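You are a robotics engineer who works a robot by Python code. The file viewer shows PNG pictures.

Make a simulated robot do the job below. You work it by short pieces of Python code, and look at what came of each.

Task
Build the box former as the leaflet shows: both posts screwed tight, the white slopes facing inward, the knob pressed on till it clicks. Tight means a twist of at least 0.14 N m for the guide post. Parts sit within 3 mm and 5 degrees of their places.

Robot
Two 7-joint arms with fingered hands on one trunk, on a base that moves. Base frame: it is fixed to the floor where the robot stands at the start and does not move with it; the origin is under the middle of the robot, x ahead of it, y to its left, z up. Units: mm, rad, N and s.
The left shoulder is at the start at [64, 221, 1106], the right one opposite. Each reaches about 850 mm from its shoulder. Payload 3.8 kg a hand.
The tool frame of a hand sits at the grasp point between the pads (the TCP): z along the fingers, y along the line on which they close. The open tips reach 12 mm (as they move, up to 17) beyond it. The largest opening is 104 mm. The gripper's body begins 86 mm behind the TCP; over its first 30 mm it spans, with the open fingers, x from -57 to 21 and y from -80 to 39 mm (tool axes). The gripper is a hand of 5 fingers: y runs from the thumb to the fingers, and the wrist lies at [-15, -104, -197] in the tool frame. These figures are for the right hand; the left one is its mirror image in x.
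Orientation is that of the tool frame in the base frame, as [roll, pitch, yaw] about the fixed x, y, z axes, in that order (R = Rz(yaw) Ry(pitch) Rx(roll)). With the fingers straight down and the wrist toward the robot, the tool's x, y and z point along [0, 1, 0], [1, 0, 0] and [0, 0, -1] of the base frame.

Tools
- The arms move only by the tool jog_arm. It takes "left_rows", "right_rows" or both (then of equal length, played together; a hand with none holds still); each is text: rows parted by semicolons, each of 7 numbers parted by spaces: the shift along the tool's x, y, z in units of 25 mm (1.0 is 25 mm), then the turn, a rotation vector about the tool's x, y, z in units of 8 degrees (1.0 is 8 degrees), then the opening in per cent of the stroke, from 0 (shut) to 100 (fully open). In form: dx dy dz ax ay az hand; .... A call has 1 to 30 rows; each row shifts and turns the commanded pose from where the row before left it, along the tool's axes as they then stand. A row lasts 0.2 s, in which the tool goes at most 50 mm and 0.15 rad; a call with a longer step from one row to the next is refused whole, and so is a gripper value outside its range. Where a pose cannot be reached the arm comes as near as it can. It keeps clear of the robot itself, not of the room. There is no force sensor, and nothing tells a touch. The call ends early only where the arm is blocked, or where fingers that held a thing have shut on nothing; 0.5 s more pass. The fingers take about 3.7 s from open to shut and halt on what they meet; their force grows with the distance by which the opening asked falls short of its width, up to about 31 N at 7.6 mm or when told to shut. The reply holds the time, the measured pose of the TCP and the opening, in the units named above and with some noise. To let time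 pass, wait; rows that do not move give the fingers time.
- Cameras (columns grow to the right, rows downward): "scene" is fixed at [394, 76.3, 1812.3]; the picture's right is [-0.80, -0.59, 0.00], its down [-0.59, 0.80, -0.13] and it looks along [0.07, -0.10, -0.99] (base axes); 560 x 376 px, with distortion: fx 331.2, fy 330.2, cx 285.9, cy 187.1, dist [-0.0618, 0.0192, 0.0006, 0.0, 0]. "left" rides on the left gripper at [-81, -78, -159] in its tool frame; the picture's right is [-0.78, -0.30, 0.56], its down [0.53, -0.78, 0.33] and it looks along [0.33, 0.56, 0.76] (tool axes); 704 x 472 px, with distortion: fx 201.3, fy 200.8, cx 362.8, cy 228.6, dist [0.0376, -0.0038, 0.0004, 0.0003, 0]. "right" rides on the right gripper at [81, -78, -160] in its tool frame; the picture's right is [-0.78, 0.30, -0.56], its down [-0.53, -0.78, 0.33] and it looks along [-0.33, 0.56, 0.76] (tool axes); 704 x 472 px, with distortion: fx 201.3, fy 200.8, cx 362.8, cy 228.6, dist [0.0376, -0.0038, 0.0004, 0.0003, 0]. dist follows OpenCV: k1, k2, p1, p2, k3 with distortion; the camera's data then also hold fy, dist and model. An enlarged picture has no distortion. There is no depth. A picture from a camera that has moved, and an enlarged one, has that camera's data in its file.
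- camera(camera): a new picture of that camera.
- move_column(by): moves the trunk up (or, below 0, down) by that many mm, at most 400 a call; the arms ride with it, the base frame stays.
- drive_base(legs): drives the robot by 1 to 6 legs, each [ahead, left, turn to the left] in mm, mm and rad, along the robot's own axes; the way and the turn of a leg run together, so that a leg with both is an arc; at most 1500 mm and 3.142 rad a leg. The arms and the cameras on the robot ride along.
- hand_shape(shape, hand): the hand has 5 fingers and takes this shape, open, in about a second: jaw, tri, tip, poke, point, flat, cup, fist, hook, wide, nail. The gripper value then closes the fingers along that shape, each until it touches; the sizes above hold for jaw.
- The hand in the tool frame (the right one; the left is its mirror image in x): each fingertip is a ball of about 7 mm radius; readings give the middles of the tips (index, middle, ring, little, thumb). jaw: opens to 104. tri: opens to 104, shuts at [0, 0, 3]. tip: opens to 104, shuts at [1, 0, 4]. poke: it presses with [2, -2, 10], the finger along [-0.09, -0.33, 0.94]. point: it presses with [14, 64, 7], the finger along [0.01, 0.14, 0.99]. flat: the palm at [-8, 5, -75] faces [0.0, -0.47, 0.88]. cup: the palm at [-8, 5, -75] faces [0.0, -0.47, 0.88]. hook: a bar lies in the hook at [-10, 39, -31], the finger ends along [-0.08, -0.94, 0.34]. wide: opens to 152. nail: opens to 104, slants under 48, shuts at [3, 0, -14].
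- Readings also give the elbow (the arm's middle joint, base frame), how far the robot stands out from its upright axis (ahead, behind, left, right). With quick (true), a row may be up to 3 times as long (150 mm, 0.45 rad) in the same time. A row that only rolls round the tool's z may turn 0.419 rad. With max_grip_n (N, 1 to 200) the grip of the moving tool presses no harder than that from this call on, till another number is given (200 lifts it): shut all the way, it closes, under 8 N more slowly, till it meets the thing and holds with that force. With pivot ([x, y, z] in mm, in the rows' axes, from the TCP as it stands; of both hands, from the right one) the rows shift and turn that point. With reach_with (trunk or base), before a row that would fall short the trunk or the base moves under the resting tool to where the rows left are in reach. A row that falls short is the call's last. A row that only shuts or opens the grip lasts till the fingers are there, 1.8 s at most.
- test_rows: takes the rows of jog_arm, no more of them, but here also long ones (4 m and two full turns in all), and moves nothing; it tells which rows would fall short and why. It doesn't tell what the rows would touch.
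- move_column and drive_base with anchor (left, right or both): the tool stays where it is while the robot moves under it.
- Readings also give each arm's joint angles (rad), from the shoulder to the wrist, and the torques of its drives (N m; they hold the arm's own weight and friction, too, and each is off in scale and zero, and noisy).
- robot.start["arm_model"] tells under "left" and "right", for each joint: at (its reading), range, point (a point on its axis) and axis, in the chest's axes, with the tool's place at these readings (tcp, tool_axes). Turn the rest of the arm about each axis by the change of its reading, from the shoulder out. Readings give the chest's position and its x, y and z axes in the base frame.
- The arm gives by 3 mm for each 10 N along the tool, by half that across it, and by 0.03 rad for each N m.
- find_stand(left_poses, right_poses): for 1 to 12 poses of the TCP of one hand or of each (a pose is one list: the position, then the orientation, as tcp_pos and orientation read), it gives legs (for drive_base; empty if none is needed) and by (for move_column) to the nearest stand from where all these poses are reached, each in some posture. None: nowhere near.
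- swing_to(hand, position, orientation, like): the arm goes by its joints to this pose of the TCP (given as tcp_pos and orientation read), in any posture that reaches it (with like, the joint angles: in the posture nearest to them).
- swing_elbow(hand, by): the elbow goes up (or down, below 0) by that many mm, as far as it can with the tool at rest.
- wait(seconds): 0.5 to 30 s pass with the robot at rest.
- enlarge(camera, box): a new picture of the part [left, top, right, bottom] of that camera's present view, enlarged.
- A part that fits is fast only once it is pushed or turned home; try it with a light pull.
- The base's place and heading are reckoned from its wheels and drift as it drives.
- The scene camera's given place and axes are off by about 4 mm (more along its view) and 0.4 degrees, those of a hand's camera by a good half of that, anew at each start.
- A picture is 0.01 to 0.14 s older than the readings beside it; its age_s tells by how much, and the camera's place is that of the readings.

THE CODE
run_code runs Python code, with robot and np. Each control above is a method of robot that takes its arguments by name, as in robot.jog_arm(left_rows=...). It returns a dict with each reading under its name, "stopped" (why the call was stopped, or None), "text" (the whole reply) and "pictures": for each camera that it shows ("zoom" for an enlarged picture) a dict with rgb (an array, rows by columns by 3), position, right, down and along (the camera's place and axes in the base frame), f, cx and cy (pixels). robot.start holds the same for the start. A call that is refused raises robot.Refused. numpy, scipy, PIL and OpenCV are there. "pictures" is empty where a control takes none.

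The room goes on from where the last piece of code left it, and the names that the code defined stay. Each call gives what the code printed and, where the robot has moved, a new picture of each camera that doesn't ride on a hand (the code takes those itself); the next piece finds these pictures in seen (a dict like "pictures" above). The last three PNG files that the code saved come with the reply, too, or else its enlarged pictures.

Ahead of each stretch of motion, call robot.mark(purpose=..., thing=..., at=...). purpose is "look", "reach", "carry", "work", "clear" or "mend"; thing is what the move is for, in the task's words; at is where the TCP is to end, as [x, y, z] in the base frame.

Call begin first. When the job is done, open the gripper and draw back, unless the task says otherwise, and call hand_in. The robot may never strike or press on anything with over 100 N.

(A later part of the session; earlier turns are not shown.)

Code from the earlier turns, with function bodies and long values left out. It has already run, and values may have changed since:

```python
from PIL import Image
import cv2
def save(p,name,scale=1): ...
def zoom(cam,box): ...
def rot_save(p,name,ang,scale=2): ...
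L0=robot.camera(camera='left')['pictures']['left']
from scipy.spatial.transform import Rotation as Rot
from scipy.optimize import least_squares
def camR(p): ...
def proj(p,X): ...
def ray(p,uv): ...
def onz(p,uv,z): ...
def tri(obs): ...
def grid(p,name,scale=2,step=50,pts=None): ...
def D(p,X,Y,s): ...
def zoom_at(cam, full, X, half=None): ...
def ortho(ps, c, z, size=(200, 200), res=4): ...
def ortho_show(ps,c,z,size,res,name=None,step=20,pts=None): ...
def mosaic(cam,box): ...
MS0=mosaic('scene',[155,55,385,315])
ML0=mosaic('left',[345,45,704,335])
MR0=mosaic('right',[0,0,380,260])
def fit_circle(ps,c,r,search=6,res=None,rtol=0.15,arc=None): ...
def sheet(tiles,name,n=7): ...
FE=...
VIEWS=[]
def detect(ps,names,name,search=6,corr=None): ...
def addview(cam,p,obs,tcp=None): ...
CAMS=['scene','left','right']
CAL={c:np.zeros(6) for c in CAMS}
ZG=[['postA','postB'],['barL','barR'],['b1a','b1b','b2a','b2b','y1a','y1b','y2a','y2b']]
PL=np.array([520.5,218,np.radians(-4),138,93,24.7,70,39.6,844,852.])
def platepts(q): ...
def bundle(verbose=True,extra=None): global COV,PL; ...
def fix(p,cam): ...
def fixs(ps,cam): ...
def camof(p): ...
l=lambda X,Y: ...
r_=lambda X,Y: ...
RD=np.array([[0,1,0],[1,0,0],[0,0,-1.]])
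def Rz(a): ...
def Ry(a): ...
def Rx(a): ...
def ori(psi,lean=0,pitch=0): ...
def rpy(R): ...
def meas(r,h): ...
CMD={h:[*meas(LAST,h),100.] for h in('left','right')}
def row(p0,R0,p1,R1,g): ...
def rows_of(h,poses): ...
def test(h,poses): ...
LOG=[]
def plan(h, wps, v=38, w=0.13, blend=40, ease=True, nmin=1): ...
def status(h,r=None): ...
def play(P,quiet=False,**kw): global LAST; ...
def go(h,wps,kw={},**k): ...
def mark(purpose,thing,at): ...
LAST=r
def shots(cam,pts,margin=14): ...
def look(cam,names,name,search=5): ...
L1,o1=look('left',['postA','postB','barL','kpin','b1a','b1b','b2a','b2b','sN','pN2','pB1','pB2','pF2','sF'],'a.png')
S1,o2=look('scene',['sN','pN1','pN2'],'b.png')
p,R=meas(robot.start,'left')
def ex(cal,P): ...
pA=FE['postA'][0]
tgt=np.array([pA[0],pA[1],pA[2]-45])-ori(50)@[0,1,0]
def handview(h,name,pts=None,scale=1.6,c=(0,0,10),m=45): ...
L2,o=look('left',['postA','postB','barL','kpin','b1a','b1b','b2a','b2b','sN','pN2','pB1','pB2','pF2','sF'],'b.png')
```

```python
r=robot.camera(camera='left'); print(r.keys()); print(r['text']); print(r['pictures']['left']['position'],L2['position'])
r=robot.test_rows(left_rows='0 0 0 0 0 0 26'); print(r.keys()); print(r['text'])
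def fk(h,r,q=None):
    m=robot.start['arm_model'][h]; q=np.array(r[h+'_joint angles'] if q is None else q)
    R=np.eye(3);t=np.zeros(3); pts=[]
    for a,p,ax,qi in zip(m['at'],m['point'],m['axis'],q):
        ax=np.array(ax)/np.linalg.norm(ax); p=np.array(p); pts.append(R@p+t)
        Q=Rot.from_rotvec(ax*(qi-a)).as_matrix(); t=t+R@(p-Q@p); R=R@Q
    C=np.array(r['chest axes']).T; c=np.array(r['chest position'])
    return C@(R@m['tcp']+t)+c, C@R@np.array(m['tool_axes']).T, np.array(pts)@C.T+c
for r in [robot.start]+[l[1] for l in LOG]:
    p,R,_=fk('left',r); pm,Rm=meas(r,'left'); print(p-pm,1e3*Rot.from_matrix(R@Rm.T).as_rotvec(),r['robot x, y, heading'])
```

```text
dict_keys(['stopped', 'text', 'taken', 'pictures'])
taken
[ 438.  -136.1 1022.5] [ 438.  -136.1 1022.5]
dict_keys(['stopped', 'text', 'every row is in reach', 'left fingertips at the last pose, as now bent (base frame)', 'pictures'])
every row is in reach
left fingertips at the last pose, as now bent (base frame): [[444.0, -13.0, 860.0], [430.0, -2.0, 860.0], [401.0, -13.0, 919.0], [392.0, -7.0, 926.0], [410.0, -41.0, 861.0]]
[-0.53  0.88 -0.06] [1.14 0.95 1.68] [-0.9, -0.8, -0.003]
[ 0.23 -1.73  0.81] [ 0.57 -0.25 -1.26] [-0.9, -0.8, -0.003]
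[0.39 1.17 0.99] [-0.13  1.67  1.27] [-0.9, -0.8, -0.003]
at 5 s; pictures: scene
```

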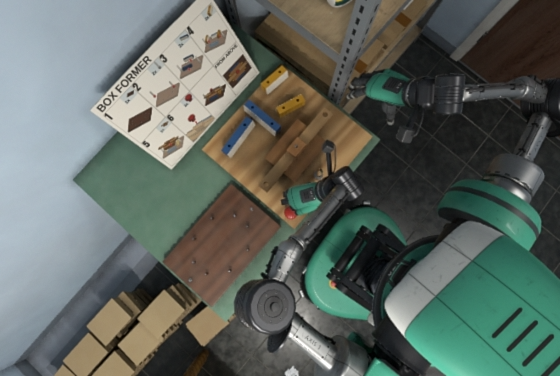

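```python
for k in('sF','pF2'): o.pop(k,None)
addview('left',L2,o,LAST['left_tcp_pos']); bundle(extra=ex)
for Lx,c in((L1,LOG[0][0]['left']),(L2,LOG[1][0]['left'])):
    print(c[1].T@(Lx['position']-c[0]), np.round(c[1].T@camR(Lx),4).tolist())
p,R=meas(LAST,'left'); print('post in tool',R.T@(FE['postA'][0]-p),'in cmd',CMD['left'][1].T@(FE['postA'][0]-CMD['left'][0]))
```

```text
0 scene 23 rms 0.07 worst barL 0.18 
1 left 17 rms 0.04 worst y2a 0.08 [ 0.14 -0.03  0.08 -0.2   0.24 -0.11]
2 right 17 rms 0.05 worst y2b 0.09 [-0.02  0.04 -0.05 -0.09 -0.36  0.1 ]
3 left 13 rms 0.05 worst barL 0.12 [ 0.12 -0.21  0.48  0.84  0.22  0.18]
4 left 11 rms 0.04 worst barL 0.09 [-0.24  0.19 -0.51 -0.3   0.18 -0.03]
scene [-1.53  1.83  0.67  6.84 -3.7  -4.76] +- [0.96 0.98 1.5  0.98 0.97 1.89]
left [-3.75 -1.37  0.03 -1.17 -5.24  2.69] +- [0.89 0.62 1.12 1.26 0.89 1.55]
right [-2.97  0.66  1.53  2.51  0.28  0.3 ] +- [0.95 0.69 1.2  1.43 1.2  1.65]
plate [527.14 225.1   -0.07 136.93  90.6   24.99  70.59  40.   833.86 840.81] -3.8481688129926592 +- [0.6  0.43 0.  ] 1.453559600623344
b1a [686.56 -22.54 844.36] [0.42 0.48 1.47]
b1b [ 688.99 -102.44  844.32] [0.45 0.49 1.47]
b2a [ 624.94 -154.67  844.32] [0.48 0.44 1.47]
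b2b [ 704.67 -160.86  844.32] [0.5  0.52 1.47]
barL [523.65   6.15 864.32] [0.39 0.39 1.45]
barR [ 510.01 -267.45  864.31] [0.62 0.45 1.45]
kpin [ 516.96 -130.72  900.55] [0.45 0.39 1.45]
postA [425.31 -23.34 908.64] [0.4  0.43 1.44]
postB [ 419.28 -113.14  908.64] [0.44 0.44 1.44]
y1a [ 715.99 -254.75  844.36] [0.63 0.56 1.47]
y1b [ 706.87 -303.89  844.35] [0.7  0.57 1.47]
y2a [ 627.25 -216.15  844.33] [0.56 0.46 1.47]
y2b [ 606.94 -261.92  844.35] [0.62 0.46 1.47]
[ -80.28  -77.05 -157.9 ] [[-0.7746, 0.5367, 0.3345], [-0.2949, -0.7744, 0.5597], [0.5595, 0.3349, 0.7581]]
[ -82.44  -76.87 -159.11] [[-0.7728, 0.5387, 0.3354], [-0.2964, -0.7738, 0.5599], [0.5611, 0.3333, 0.7577]]
post in tool [  1.62   0.74 -45.74] in cmd [ -0.24   1.35 -45.26]
at 5 s; pictures: none, as the robot has not moved
```

```python
mark('reach','guide post',CMD['left'][0])
r=play({'left':[(CMD['left'][0],CMD['left'][1],0)]},max_grip_n=20)
pA=FE['postA'][0]
z=handview('left','a.png',pts=[pA,pA-[0,0,80]])
f,zs=shots('right',[pA-[0,0,40]],margin=75); grid(zs[0],'b.png',1.6,pts=[pA,pA-[0,0,80]])
```

```text
left t 7.0 stop None pos [426.  -24.9 863. ] err [ 1.74 -0.68 -0.39] rot err mrad [ 5.45 -0.66 -3.47] w 6.2
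   q [2.056, 0.059, -1.936, 1.824, 1.436, -1.721, 2.58] tau [13.57, 0.66, 6.43, -2.33, -0.62, -0.92, -0.18] elbow [348.0, 210.7, 1182.1] chest [25.4, 0.3, 1114.1]
   tips [[-8.8, 7.6, 4.1], [9.0, 7.8, 3.0], [25.4, -6.9, -59.9], [35.8, -8.0, -65.8], [-0.4, -12.1, 2.7]]
cam in tool [ -80.58  -76.75 -160.2 ] [0.33 0.56 0.76]
at 7 s; pictures: scene, a.png, b.png
```

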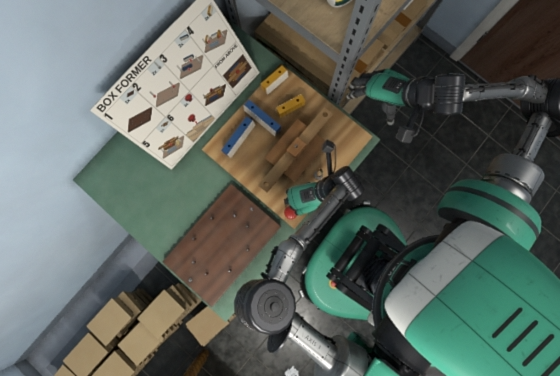

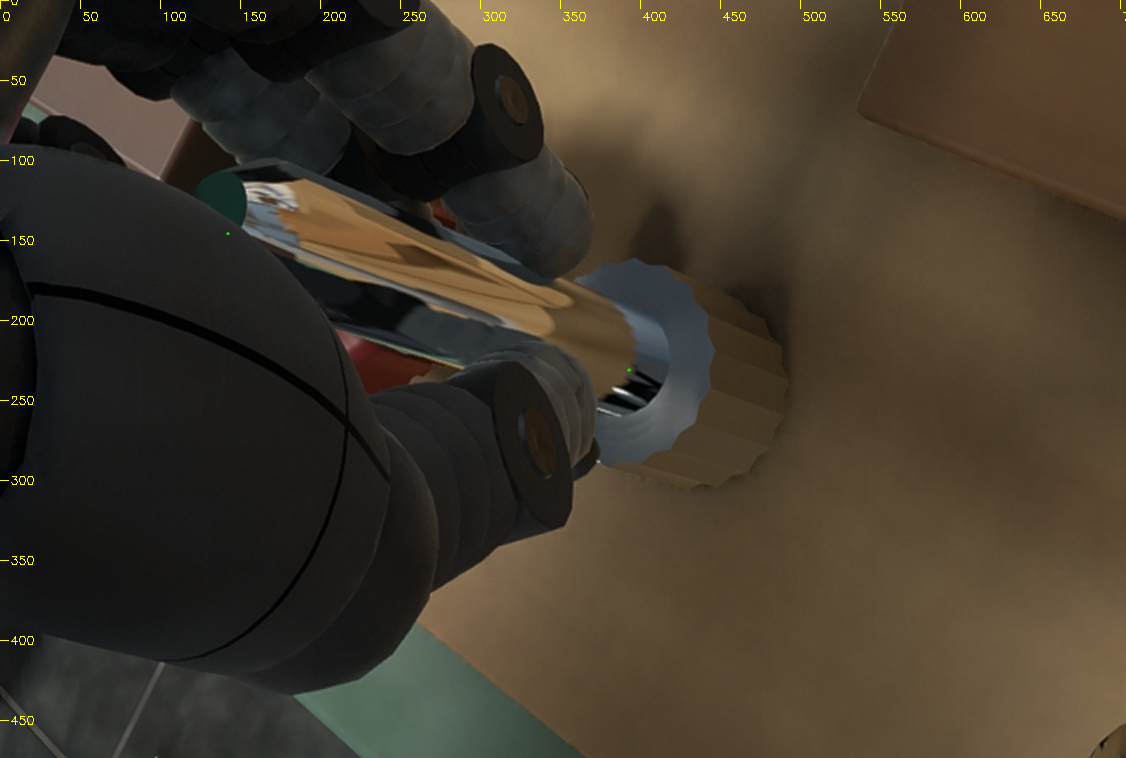

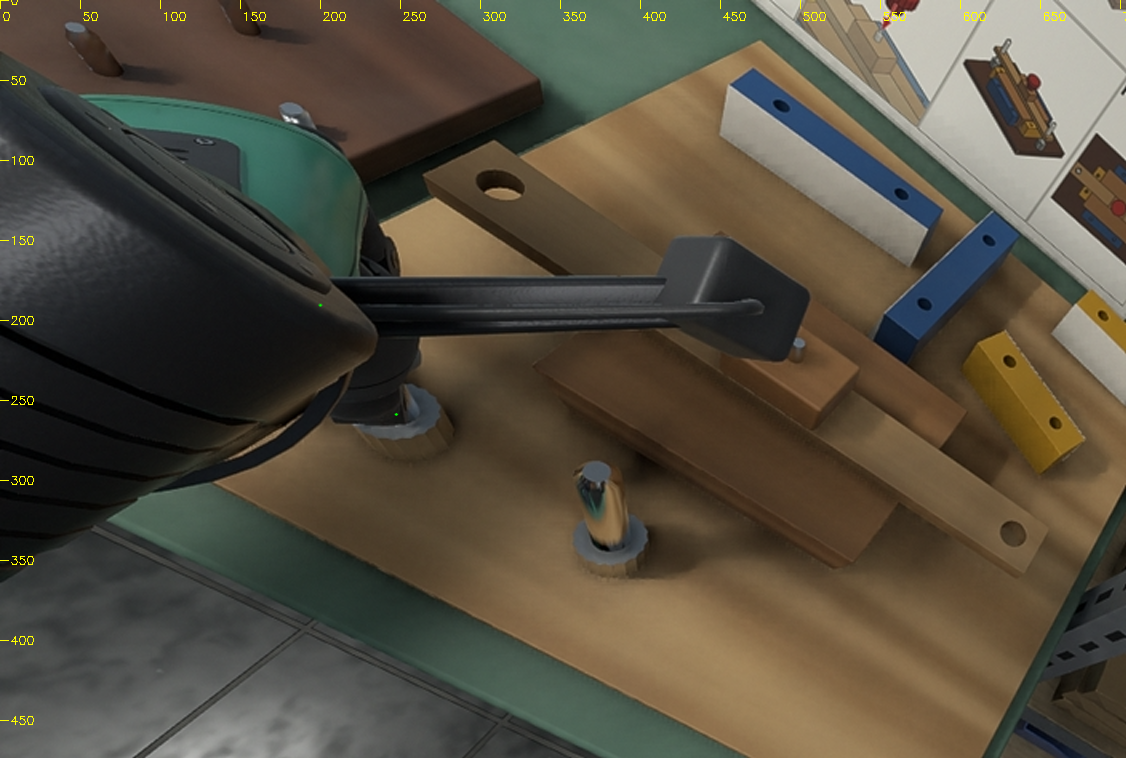

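```python
ZH=z
def viewfix(p,i):
    q=dict(p); pos,R=VIEWS[i]['fit']; q['position']=pos; q['right'],q['down'],q['along']=R.T; return q
pB=FE['postB'][0]; tiles=[]
for ps,i in((MS0,0),(ML0,1),(MR0,2)):
    ps=[viewfix(p,i) for p in ps]
    for dz in(80,82,100):
        c=pB-[0,0,dz]; th=np.linspace(0,2*np.pi,36,endpoint=False)
        pts=[c+rr*np.array([np.cos(t),np.sin(t),0]) for t in th for rr in(7,13)]
        tiles.append(ortho_show(ps,c,c[2],(36,36),10,pts=pts))
sheet(tiles,'a.png',3)
```

```text
at 7 s; pictures: a.png
```

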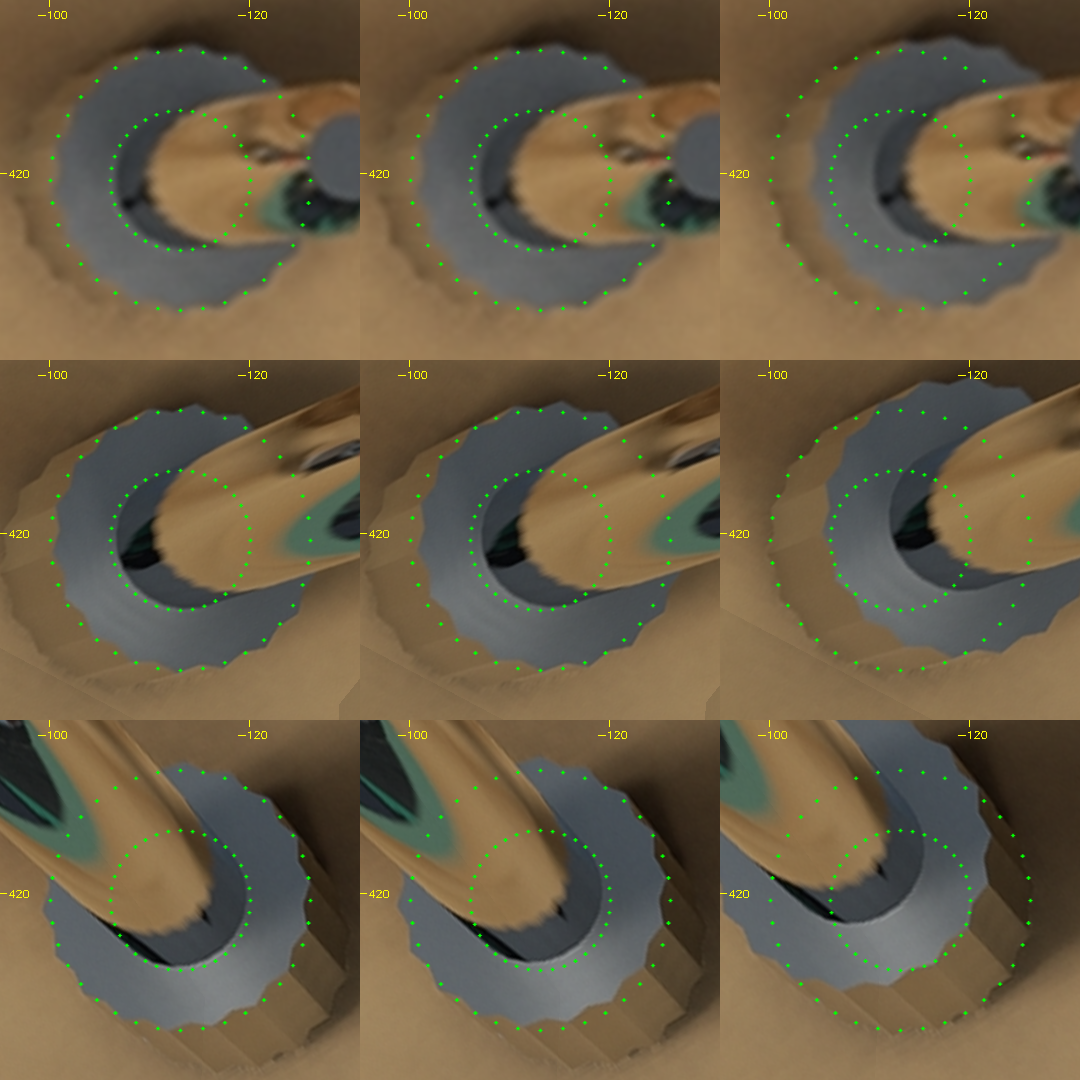

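```python
MOUNT={'left':dict(position=np.array([-80.7,-77.8,-159.4]),right=np.array([-0.7763,-0.2958,0.5566]),down=np.array([0.5345,-0.7771,0.3323]),along=np.array([0.3343,0.5554,0.7614])),
       'right':dict(position=np.array([80.7,-77.8,-159.6]),right=np.array([-0.7763,0.2958,-0.5566]),down=np.array([-0.5345,-0.7771,0.3323]),along=np.array([-0.3343,0.5554,0.7614]))}
def intool(p,h):
    # camera data in the frame H = RD @ tool  (x: tool y, y: tool x, z: up), calibrated
    q=dict(p)
    for k,v in MOUNT[h].items(): q[k]=RD@v
    return fix(q,h)
def ring(c,r,n=36,ax=(0,0,1)):
    ax=np.array(ax,float);ax/=np.linalg.norm(ax);u=np.cross(ax,[0,1,0]);u/=np.linalg.norm(u);v=np.cross(ax,u)
    return [np.array(c)+r*(np.cos(t)*u+np.sin(t)*v) for t in np.linspace(0,2*np.pi,n,endpoint=False)]
def post_in_hand(z,ztop,name='a.png',h='left'):
    q=intool(z,h)
    T,rt,e1,v1=fit_circle([q],np.array([1,0,ztop]),3.97,4,rtol=0.02,arc=(np.radians(150),np.radians(360)))
    C,rc,e2,v2=fit_circle([q],np.array([1,0,ztop-79]),12.9,3,res=8,rtol=0.01,arc=(np.radians(-100),np.radians(70)))
    B,rb,e3,v3=fit_circle([q],np.array([1,0,ztop-79]),6.85,2,res=12,rtol=0.02,arc=(np.radians(-45),np.radians(80)))
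    print('top',T,rt,e1,'collar',C,rc,e2,'base',B,rb,e3)
    ax=(T-C)/np.linalg.norm(T-C); bot=C-ax*20
    grid(q,name,1.6,pts=ring(T,3.97,24,ax)+ring(C,12.9,48,ax)+ring(C,6.85,30,ax)+ring(bot,12.9,48,ax))
    print('bottom (tool)',RD.T@bot,'axis at grip',RD.T@(C+ax*(-3.5-C[2])/ax[2]),'tilt deg',np.degrees(RD.T@ax)[:2])
    return RD.T@bot,RD.T@ax
bot,ax=post_in_hand(ZH,45.7)
sF=FE['sF'][0]; sN=FE['sN'][0]
print(test('left',[(CMD['left'][0]+[0,0,70],ori(50)),([sF[0],sF[1],930],ori(140)),([sF[0],sF[1],882],ori(140))]+[([sF[0],sF[1],882],ori(a)) for a in range(120,-180,-20)]))
```

```text
top [-1.37 -3.49 45.7 ] 3.7369190022202896 0.19711809675473277 collar [  0.6    0.92 -33.3 ] 12.961059340527319 0.18516048112327077 base [  0.47   0.61 -33.3 ] 6.653233631136989 0.024817926727841666
bottom (tool) [ 2.04  1.09 53.26] axis at grip [-0.74 -0.15  3.5 ] tilt deg [-3.19 -1.42]
every row is in reach
left fingertips at the last pose, as now bent (base frame): [[525.0, 368.0, 879.0], [532.0, 351.0, 880.0], [551.0, 341.0, 943.0], [556.0, 331.0, 949.0], [547.0, 367.0, 880.0]]
at 7 s; pictures: scene, a.png
```

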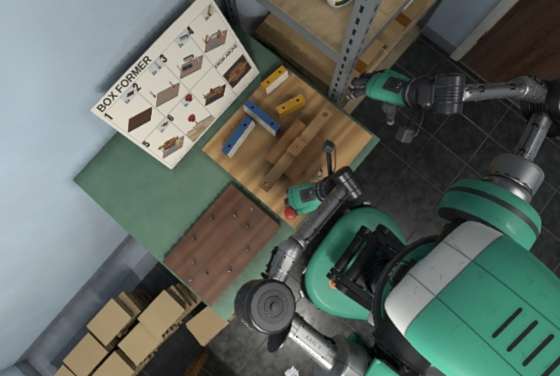

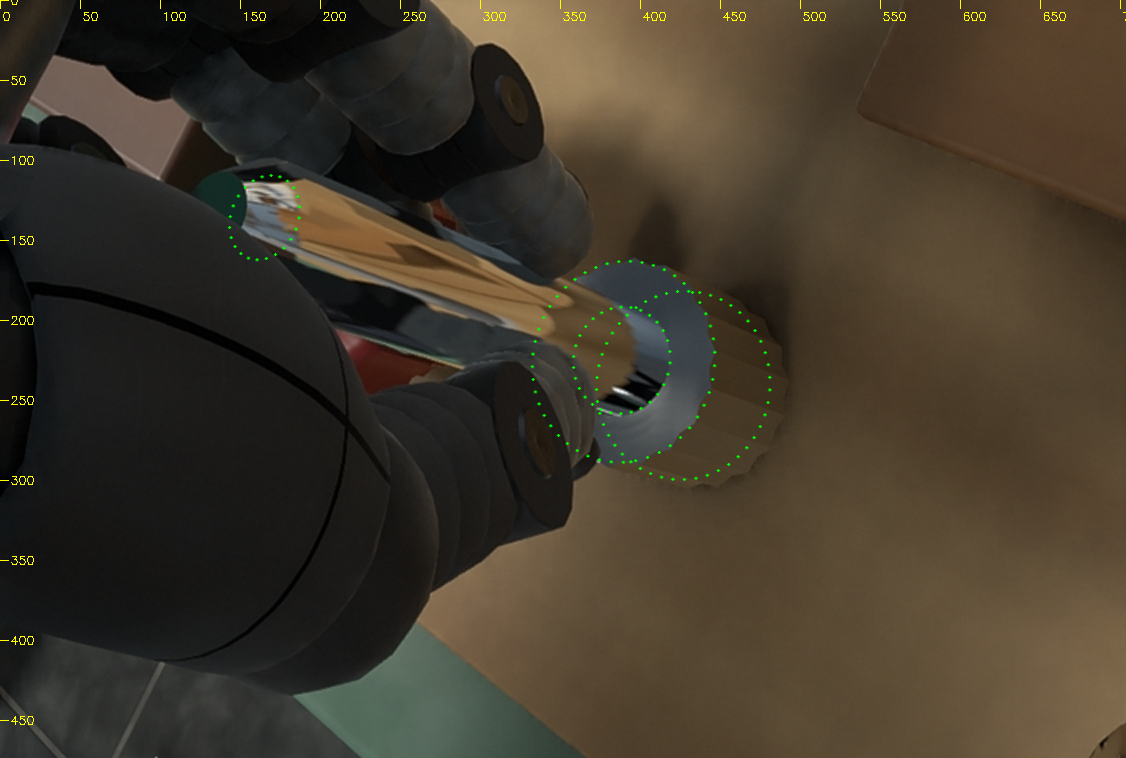

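```python
tgt=np.array([sF[0],sF[1],913.])
mark('carry','guide post',tgt)
r=go('left',[(CMD['left'][0]+[0,0,85],ori(50),0),(tgt+[0,0,30],ori(118),0),(tgt,ori(120),0)],blend=35)
print(r['text'].split('right_tcp')[0][-1:], [l for l in r['text'].split('\n') if 'allow' in l])
def handview(h,name=None,pts=None,scale=1.6,c=(0,0,10),m=45):
    full=robot.camera(camera=h)['pictures'][h]; p,R=meas(LAST,h)
    B=p+(np.array(c)+m*np.vstack([np.eye(3),-np.eye(3)]))@R.T
    z=fix(zoom_at(h,fix(full,h),B),h)
    if name: grid(z,name,scale,pts=pts)
    return z
ZH=handview('left','a.png',pts=[v[0] for v in FE.values()],c=(0,0,15),m=45)
L3,o=look('left',['sF','pF1','pF2','pB1','pB2','pA1','pA2','pN1','pN2','sN','barL'],'b.png')
grid(fix(L3,'left'),'c.png',1.6,pts=[v[0] for v in FE.values()])
```

```text
left t 10.7 stop None pos [536.4 363.  912.4] err [ 0.07  1.28 -0.6 ] rot err mrad [ 0.98  7.49 -2.02] w 4.3
   q [2.208, 0.712, -2.251, 1.395, 1.656, -1.848, 2.601] tau [15.88, -3.43, 6.28, -3.85, -0.84, -0.83, -0.12] elbow [285.1, 392.8, 1189.7] chest [25.5, 0.7, 1113.7]
   tips [[-9.2, 6.8, 4.3], [10.6, 7.1, 2.6], [24.3, -3.8, -64.5], [36.5, -6.0, -70.8], [-0.3, -11.6, 2.7]]

 ["left joints allow a turn about the tool's z of: [5.236, -0.698]"]
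at 11 s; pictures: scene, a.png, b.png, c.png
```

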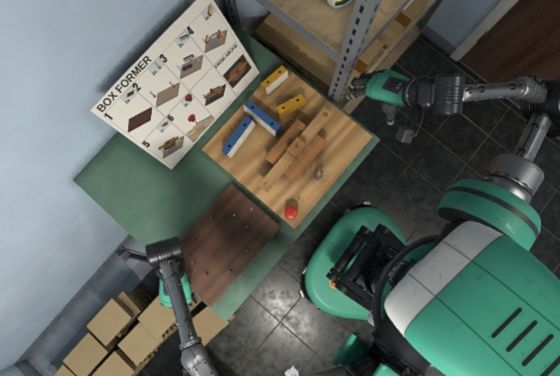

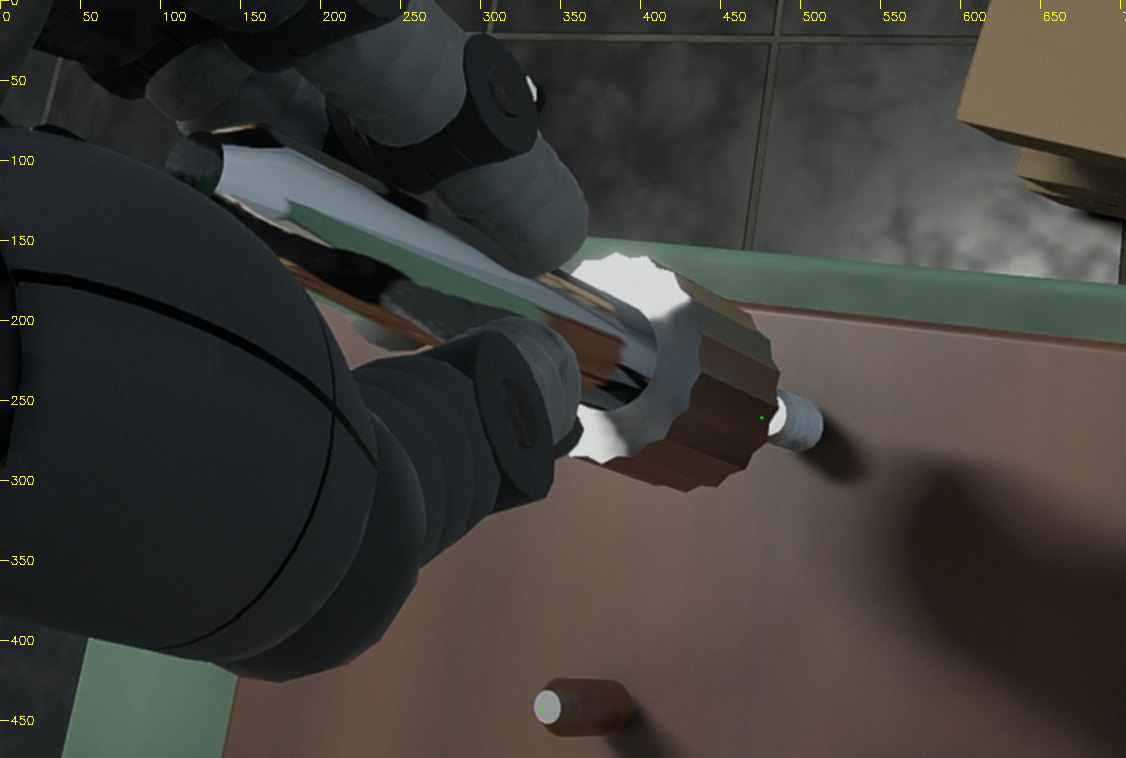

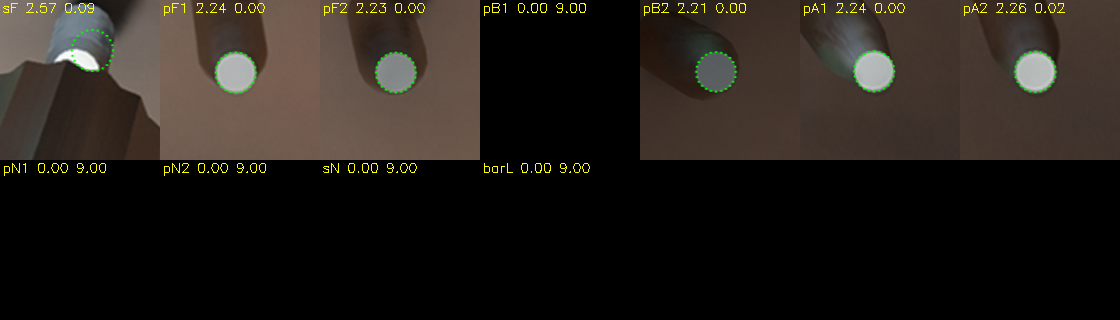

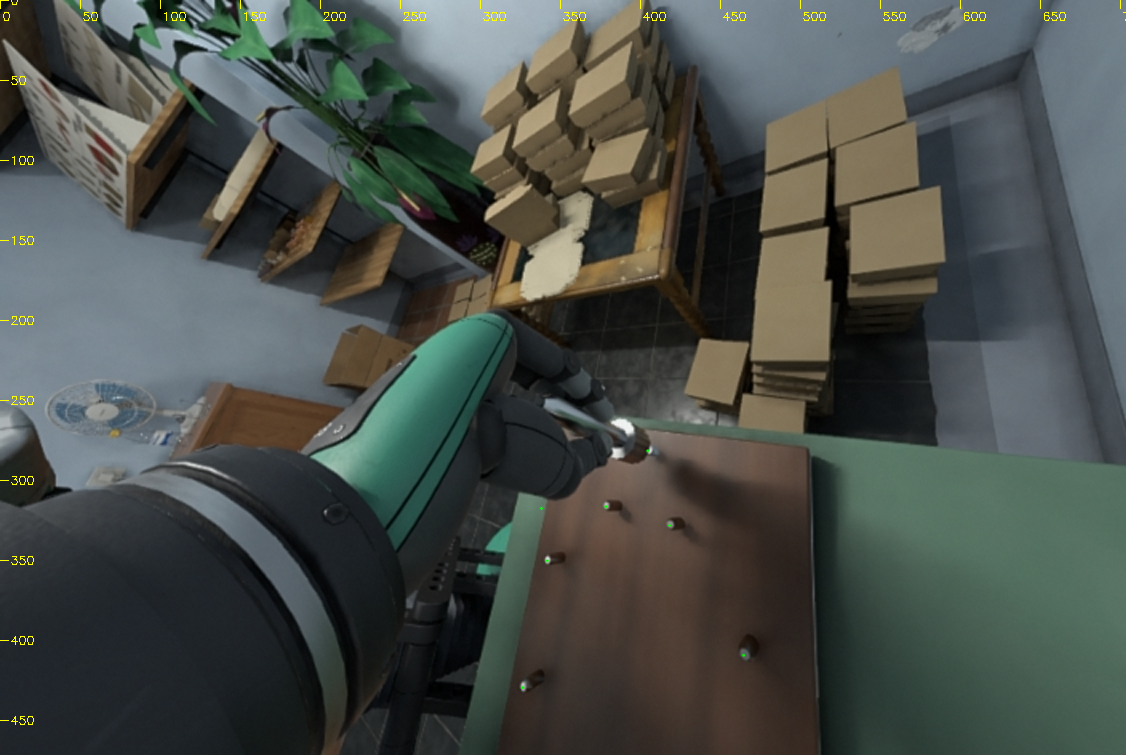

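```python
import inspect
o.pop('sF'); addview('left',L3,o,LAST['left_tcp_pos'])
def bundle(verbose=False,extra=ex):
    global PL
    pk=list(platepts(PL)); names=sorted({k for v in VIEWS for k in v['obs']}-set(pk))
    hv=[i for i,v in enumerate(VIEWS) if v['cam']!='scene']
    x0=np.r_[np.concatenate([CAL[c] for c in CAMS]),PL,np.concatenate([FE[k][0] for k in names]),np.zeros(6*len(hv))]
    def unpack(x):
        cal={c:x[6*i:6*i+6] for i,c in enumerate(CAMS)}; P=platepts(x[18:28])
        for i,k in enumerate(names): P[k]=x[28+3*i:31+3*i]
        return cal,P,x[28+3*len(names):].reshape(-1,6)
    def f(x,rep=False):
        cal,P,nz=unpack(x); r=[]
        for i,v in enumerate(VIEWS):
            c=cal[v['cam']]; pos=v['pos']+v['R']@c[:3]; R=v['R']@Rot.from_rotvec(c[3:]*1e-3).as_matrix()
            if i in hv:
                n=nz[hv.index(i)]; Q=Rot.from_rotvec(n[3:]*1e-3).as_matrix(); pos=v['tcp']+Q@(pos-v['tcp'])+n[:3]; R=Q@R
            v['fit']=(pos,R)
            ks=list(v['obs']); d=(np.array([P[k] for k in ks])-pos)@R; e=np.cross(d,np.array([v['obs'][k] for k in ks]))
            if rep: 
                en=np.linalg.norm(e,axis=1); print(i,v['cam'],len(ks),'rms %.2f'%np.sqrt((en**2).mean()),'worst',ks[en.argmax()],'%.2f'%en.max(), nz[hv.index(i)] if i in hv else '')
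            r.append(e.ravel()/0.07)
        r.append(cal['scene']/[3,3,6,5,5,5])
        for c in('left','right'): r.append(cal[c]/[2,2,2.5,3.5,3.5,3.5])
        r.append((nz/[.5,.5,.5,1.2,1.2,1.2]).ravel())
        for g in ZG:
            g=[k for k in g if k in P]; z=np.array([P[k][2] for k in g]); r.append((z-z.mean())/0.05)
        if extra: r.append(extra(cal,P))
        return np.concatenate(r)
    s=least_squares(f,x0,x_scale='jac'); cal,P,nz=unpack(s.x); f(s.x,True)
    sd=np.sqrt(np.diag(np.linalg.pinv(s.jac.T@s.jac)))
    CAL.update(cal); PL=s.x[18:28].copy()
    for k in P: FE[k]=(P[k].copy(),FE[k][1])
    for i,c in enumerate(CAMS): print(c,cal[c],'+-',sd[6*i:6*i+6])
    print('plate',PL,np.degrees(PL[2]),'+-',sd[18:21],sd[26])
    if verbose:
        for i,k in enumerate(names): print(k,P[k],sd[28+3*i:31+3*i])
bundle()
def tool_from_cam(h,pos,R):
    q=intool({},h); Rc=RD.T@camR(q); pc=RD.T@q['position']; Rt=R@Rc.T; return pos-Rt@pc,Rt
pt,Rt=tool_from_cam('left',*VIEWS[-1]['fit']); print('visual tcp',pt,pt-CMD['left'][0],1e3*Rot.from_matrix(Rt@CMD['left'][1].T).as_rotvec(),FE['sF'])
def crop(p,box,name,s0=1.6,k=3,gamma=0.6):
    # box in display coords; labels in display coords
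    M=np.array([[s0*k,0,(0.5*s0-0.5-box[0])*k],[0,s0*k,(0.5*s0-0.5-box[1])*k]])
    im=cv2.warpAffine(np.ascontiguousarray(p['rgb']),M,(int((box[2]-box[0])*k),int((box[3]-box[1])*k)),flags=cv2.INTER_CUBIC)
    im=(255*(im/255.)**gamma).astype(np.uint8); Image.fromarray(im).save(name)
    return lambda X,Y:((X/k+box[0]+.5)/s0-.5,(Y/k+box[1]+.5)/s0-.5)
ca=crop(ZH,[130,90,430,300],'a.png'); cb=crop(ZH,[520,220,850,510],'b.png')
```

```text
0 scene 23 rms 0.07 worst barL 0.18 
1 left 17 rms 0.04 worst y2a 0.08 [ 0.23 -0.03  0.22 -0.63  0.32 -0.25]
2 right 17 rms 0.05 worst y2b 0.09 [-0.07  0.11 -0.15 -0.07 -0.35 -0.05]
3 left 13 rms 0.05 worst barL 0.12 [ 0.19 -0.24  0.62  0.94  0.32  0.09]
4 left 11 rms 0.04 worst barL 0.08 [-0.24  0.2  -0.57 -0.09 -0.24 -0.15]
5 left 5 rms 0.03 worst pB2 0.05 [-0.13 -0.11 -0.11 -0.64  0.27  0.2 ]
scene [-2.14  1.69  0.14  6.5  -3.08 -3.29] +- [0.89 0.96 1.61 0.9  0.89 1.52]
left [-3.92 -1.28  0.06 -0.88 -4.93  4.17] +- [0.95 0.73 1.24 1.09 0.87 1.32]
right [-2.99  0.74  1.15  1.54  0.42  1.28] +- [1.04 0.9  1.34 1.46 1.31 1.56]
plate [527.45 225.31  -0.07 137.01  90.65  25.    70.64  40.02 833.75 840.71] -3.936112134531989 +- [0.4  0.45 0.  ] 1.5890016388207477
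visual tcp [537.11 364.25 912.89] [ 0.78  2.53 -0.11] [1.97 5.16 0.03] (array([536.85, 361.99, 833.75]), 3.1)
at 11 s; pictures: a.png, b.png
```

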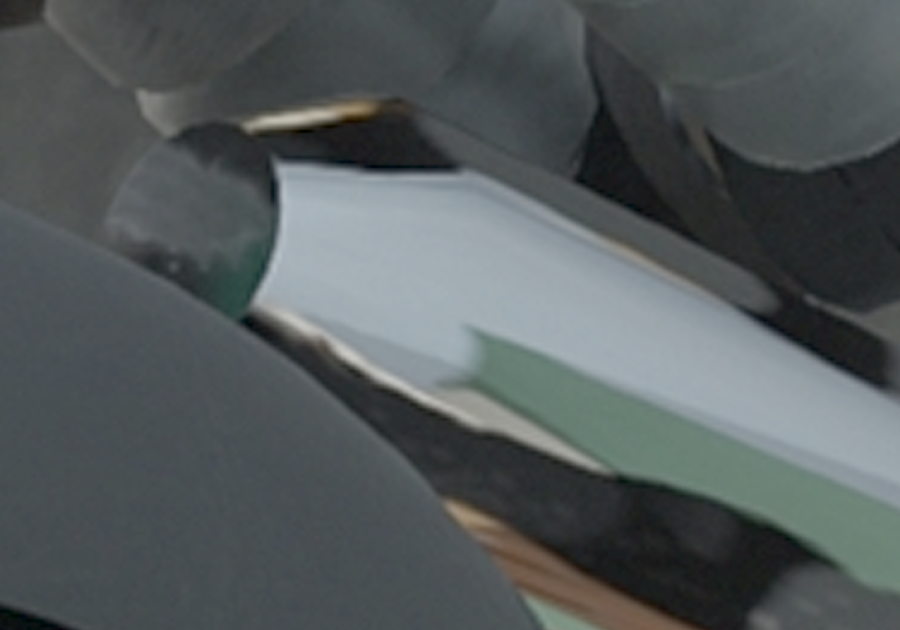

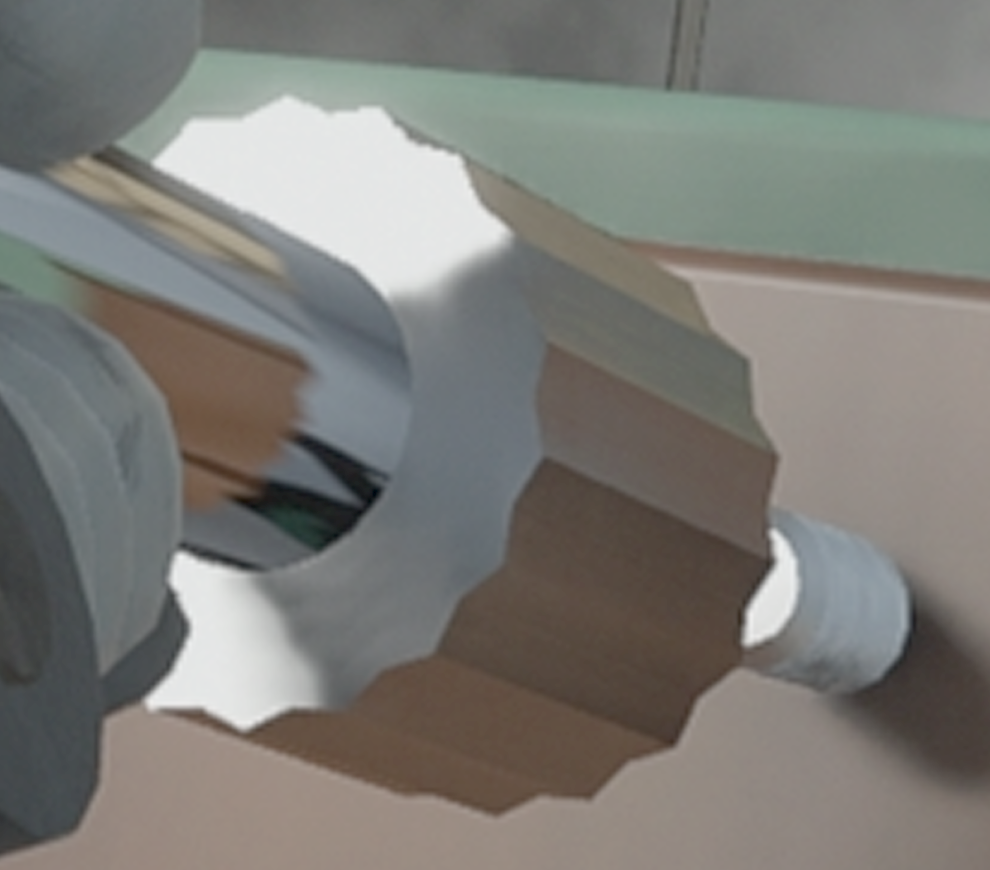

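```python
def post_pnp(q,top,botm,tc,x0,free=False,dims=(13.25,20.,79.)):
    def model(x):
        R=Rot.from_rotvec(x[3:6]).as_matrix(); r,hc,L=(x[6],x[7],dims[2]) if free else dims
        P=[[r*np.cos(-k*np.pi/9),r*np.sin(-k*np.pi/9),hc] for k in top]+[[r*np.cos(-k*np.pi/9),r*np.sin(-k*np.pi/9),0] for k in botm]+([[0,0,hc+L]] if tc is not None else [])
        return np.array(P)@R.T+x[:3]
    uv=np.array(list(top.values())+list(botm.values())+([tc] if tc is not None else []))
    best=min((least_squares(lambda x:(proj(q,model(x))-uv).ravel(),np.r_[x0,0,0,a,dims[:2] if free else []]) for a in(-2.5,-1,0.5,2)),key=lambda s:s.cost)
    x=best.x; ax=Rot.from_rotvec(x[3:6]).as_matrix()[:,2]; print('rms px',np.sqrt((best.fun**2).mean()),x[6:])
    return x[:3],ax
top={i:cb(*u) for i,u in enumerate([(189,119),(287,96),(379,107),(458,155),(515,238),(546,341),(543,456),(505,567),(437,656),(345,712),(246,730),(145,709)])}
botm={i+3:cb(*u) for i,u in enumerate([(690,277),(749,360),(778,456),(775,561),(741,663),(677,745),(591,798),(497,815)])}
q=intool(ZH,'left')
for free in(True,False):
    b,ax=post_pnp(q,top,botm,ca(190,228),[0,0,-54],free)
    print('bottom tool',RD.T@b,'axis',np.degrees(RD.T@ax),'at grip',RD.T@(b+ax*(-3.5-b[2])/ax[2]))
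```

```text
rms px 0.5148370907581377 [13.39 22.48]
bottom tool [ 1.73 -2.02 54.26] axis [ -0.43   3.76 -57.17] at grip [1.35 1.33 3.5 ]
rms px 1.7138525344270579 []
bottom tool [ 1.1  -2.57 51.7 ] axis [  0.24   4.55 -57.11] at grip [1.3  1.27 3.5 ]
at 11 s; pictures: none, as the robot has not moved
```

```python
PD=(13.2,22.15,77.85)
b,ax=post_pnp(q,top,botm,ca(190,228),[0,0,-54],False,PD); bt=RD.T@b; at=RD.T@ax; print(bt,at)
def align(a,b):
    v=np.cross(a,b); s=np.linalg.norm(v); return Rot.from_rotvec(v/s*np.arctan2(s,a@b)).as_matrix() if s>1e-9 else np.eye(3)
def locate(h,names,name='c.png',search=3,drop=0.25):
    # true tool pose from the hand camera and known features
    full,o=look(h,names,name,search); ff=fix(full,h); p0=ff['position'];R0=camR(ff); tcp=np.array(LAST[h+'_tcp_pos'])
    ks=list(o)
    def pose(n):
        Q=Rot.from_rotvec(n[3:]*1e-3).as_matrix(); return tcp+Q@(p0-tcp)+n[:3],Q@R0
    def f(n):
        pos,R=pose(n); d=(np.array([FE[k][0] for k in ks])-pos)@R
        return np.r_[np.cross(d,np.array([o[k] for k in ks])).ravel()/0.07,n/[1,1,.6,1.3,1.3,2]]
    while True:
        s=least_squares(f,np.zeros(6),loss='soft_l1'); e=np.linalg.norm(s.fun[:-6].reshape(-1,3),axis=1)*0.07
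        if e.max()<drop or len(ks)<=2: break
        ks.pop(int(e.argmax()))
    print('used',ks,'res',e,'shift vs reading',s.x)
    pt,Rt=tool_from_cam(h,*pose(s.x)); print('visual tcp',pt,'vs cmd',pt-CMD[h][0],1e3*Rot.from_matrix(Rt@CMD[h][1].T).as_rotvec())
    locate.last=(full,{k:o[k] for k in ks})
    return pt,Rt
def cmd_for(h,pt,Rt,pw,Rw):
    # command that brings the true pose (pt,Rt) to the wanted true pose
    return CMD[h][0]+(pw-pt), Rw@Rt.T@CMD[h][1]
sF=FE['sF'][0]
Rw=align(Rt@at,np.array([0,0,1.]))@Rt; pw=sF+[0,0,5]-Rw@bt
pc,Rc=cmd_for('left',pt,Rt,pw,Rw); print(pc)
mark('carry','guide post',pc)
r=go('left',[(pc,Rc,0)],v=10)
pt,Rt=locate('left',['pF1','pF2','pB2','pA1','pA2'])
ZH=handview('left',c=(0,0,15),m=45); q=intool(ZH,'left')
def post_pts(b,ax): return ring(b,12.9,48,ax)+ring(b+ax*22.15,12.9,48,ax)+ring(b+ax*22.15,6.7,30,ax)+ring(b+ax*100,3.97,20,ax)
grid(q,'a.png',1.6,pts=post_pts(b,ax))
print('bottom vs stud',pt+Rt@bt-sF)
```

```text
rms px 0.5148453553864936 []
[ 0.58 -3.08 51.15] [-0.01  0.07 -1.  ]
[536.4  359.31 890.11]
left t 12.2 stop None pos [536.7 359.8 889.3] err [ 0.3   0.49 -0.81] rot err mrad [-2.06 -2.45  0.3 ] w 1.0
   q [2.154, 0.67, -2.262, 1.377, 1.63, -1.838, 2.641] tau [16.73, -2.61, 5.89, -3.44, -0.81, -1.09, -0.11] elbow [293.6, 384.4, 1181.7] chest [25.7, 0.6, 1113.7]
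   tips [[-8.6, 1.2, 1.6], [11.2, 3.2, 1.8], [24.3, -3.8, -64.5], [36.5, -6.0, -70.8], [0.9, 0.6, 0.0]]
used ['pF1', 'pF2', 'pB2', 'pA1', 'pA2'] res [0.02 0.01 0.01 0.02 0.03] shift vs reading [ 0.29  1.96 -0.64  0.78 -0.56 -1.01]
visual tcp [538.14 361.62 889.84] vs cmd [ 1.75  2.32 -0.26] [-2.14 -2.64 -0.47]
bottom vs stud [ 1.37 -0.42  4.84]
at 12 s; pictures: scene, c.png, a.png
```

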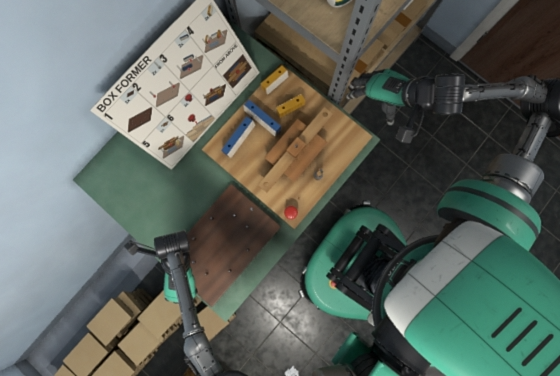

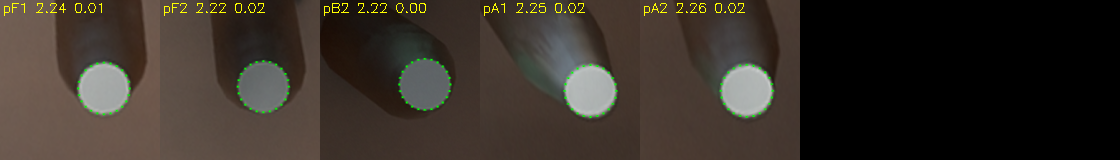

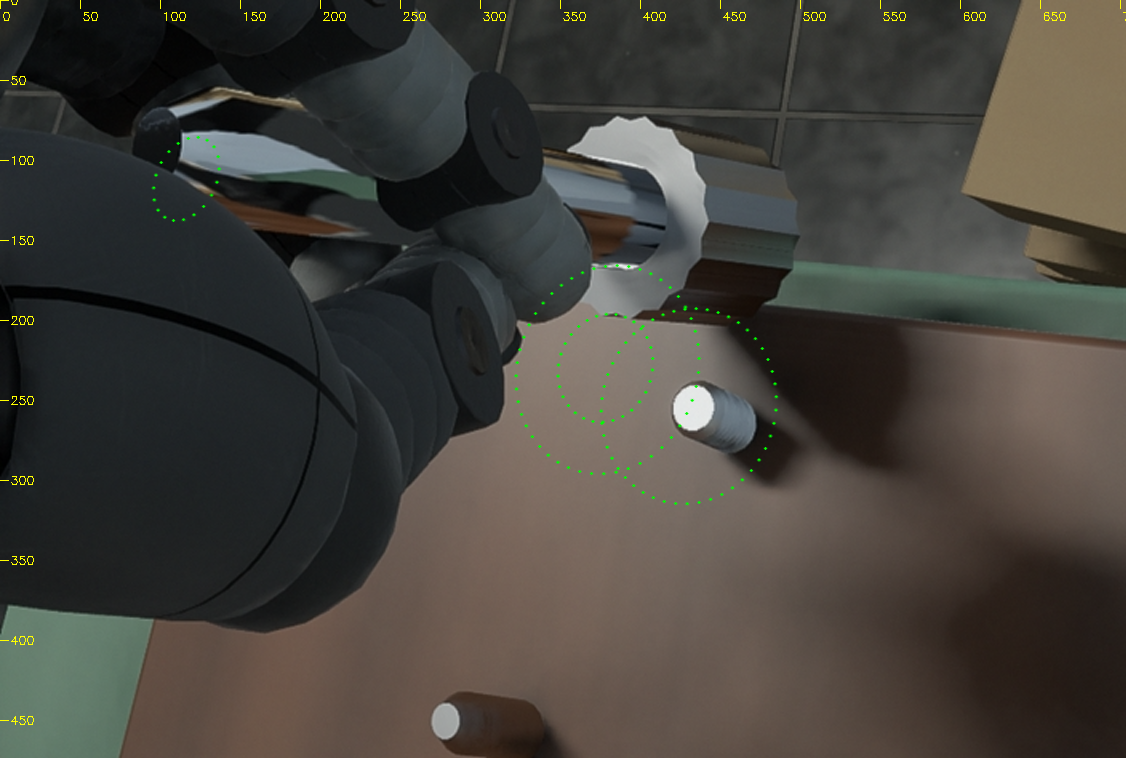

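```python
ZH=handview('left',c=(0,0,15),m=45); q=intool(ZH,'left')
ca=crop(ZH,[100,50,400,260],'a.png'); cb=crop(ZH,[520,90,850,350],'b.png')
f,zs=shots('scene',[sF+[0,0,40]],margin=60); grid(zs[0],'c.png',2)
```

```text
at 12 s; pictures: a.png, b.png, c.png
```

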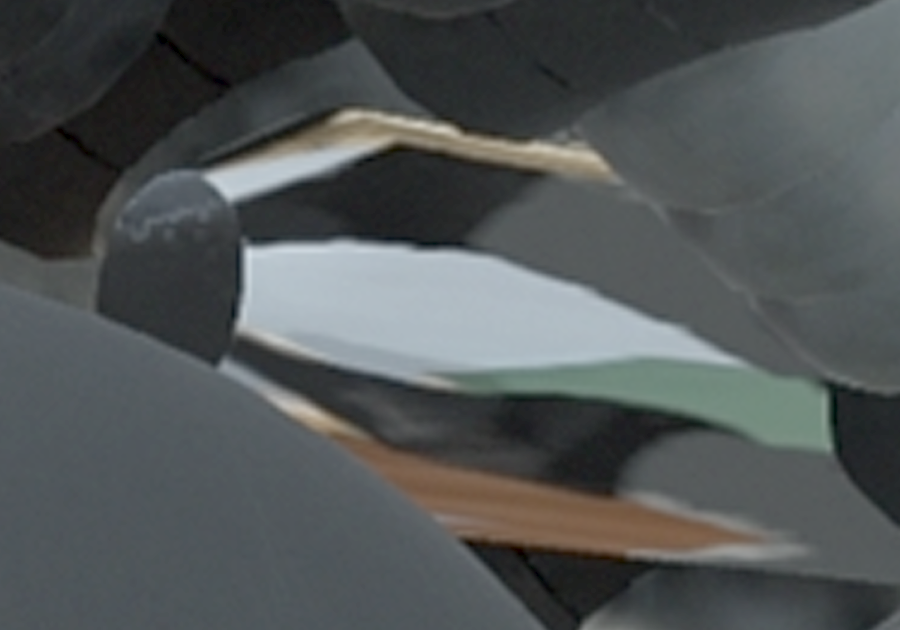

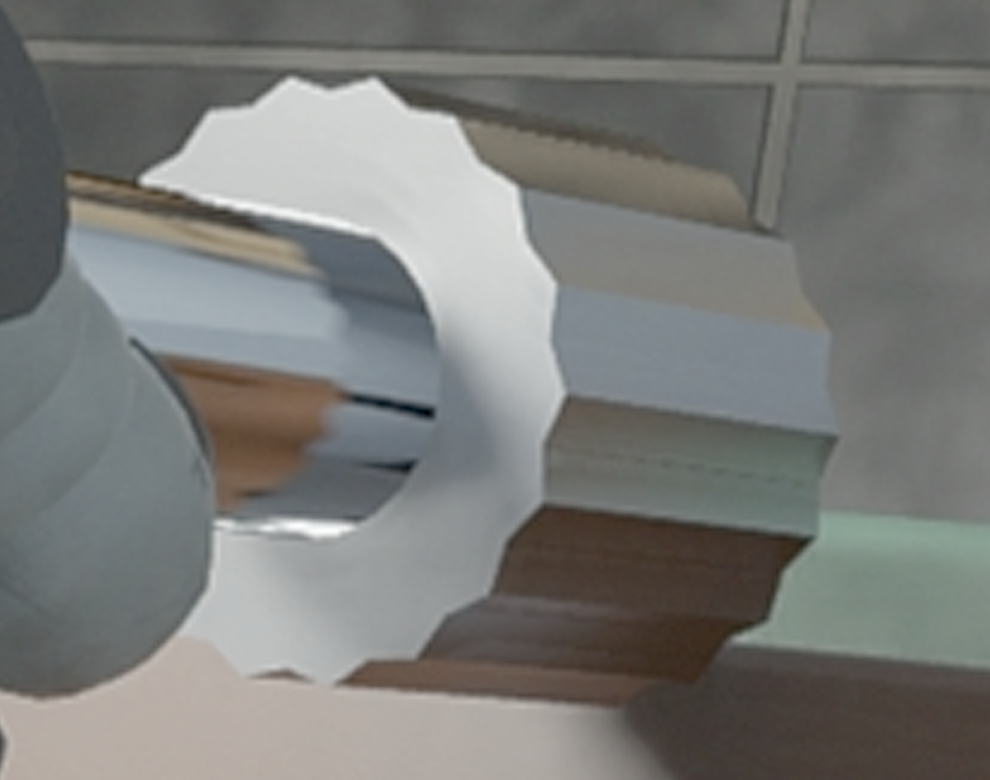

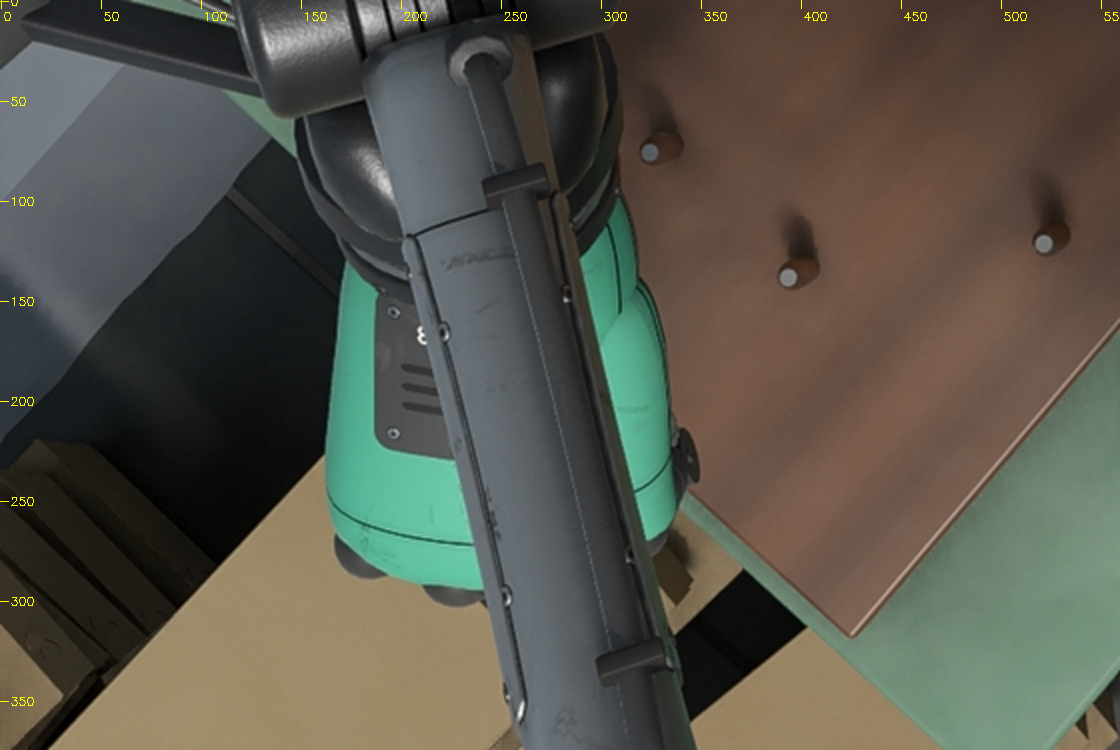

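```python
top={i:cb(*u) for i,u in enumerate([(208,111),(291,77),(377,79),(458,118),(520,189),(559,286),(567,394),(545,504),(494,594),(420,659),(332,686),(246,676)])}
botm={i+3:cb(*u) for i,u in enumerate([(732,177),(791,241),(830,331),(838,436),(815,538),(768,622),(698,683),(617,708)])}
b,ax=post_pnp(q,top,botm,ca(169,284),[0,0,-54],False,PD); bt=RD.T@b; at=RD.T@ax; print(bt,at,np.degrees(np.arccos(-at[2])),'top',bt+100*at)
print('world bottom',pt+Rt@bt,'axis',Rt@at)
```

```text
rms px 0.3813286893976067 []
[-12.28  17.65  54.99] [ 0.18 -0.05 -0.98] 10.868676779932239 top [  5.84  12.46 -43.22]
world bottom [538.95 386.13 836.13] axis [-0.11 -0.19  0.98]
at 12 s; pictures: none, as the robot has not moved
```

```python
Rw=align(Rt@at,np.array([0,0,1.]))@Rt; pw=sF+[0,0,3]-Rw@bt
pc,Rc=cmd_for('left',pt,Rt,pw,Rw); print(pc)
def about(p,R,c,deg,dz=0):
    Q=Rz(deg); c=np.array([c[0],c[1],p[2]]); return c+Q@(p-c)+[0,0,dz],Q@R
print(test('left',[(pc,Rc),(pc-[0,0,8],Rc)]+[about(pc-[0,0,8],Rc,sF,-a) for a in range(20,290,20)]))
P=plan('left',[(pc,Rc,0)],v=12,w=0.08)
n=len(P); P=[(p+[0,0,4*np.sin(np.pi*(i+1)/n)],R,g) for i,(p,R,g) in enumerate(P)]
for p,R,g in P: print(p+(pt-CMD['left'][0])+R@bt-sF)
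```

```text
[540.63 345.89 894.16]
every row is in reach
left fingertips at the last pose, as now bent (base frame): [[549.0, 370.0, 884.0], [554.0, 351.0, 887.0], [558.0, 352.0, 956.0], [563.0, 343.0, 964.0], [552.0, 363.0, 888.0]]
[ 1.76 21.94  4.72]
[ 1.29 16.29  6.13]
[0.59 8.24 6.33]
[0.07 2.5  5.21]
[-0.15  0.12  3.04]
at 12 s; pictures: scene
```

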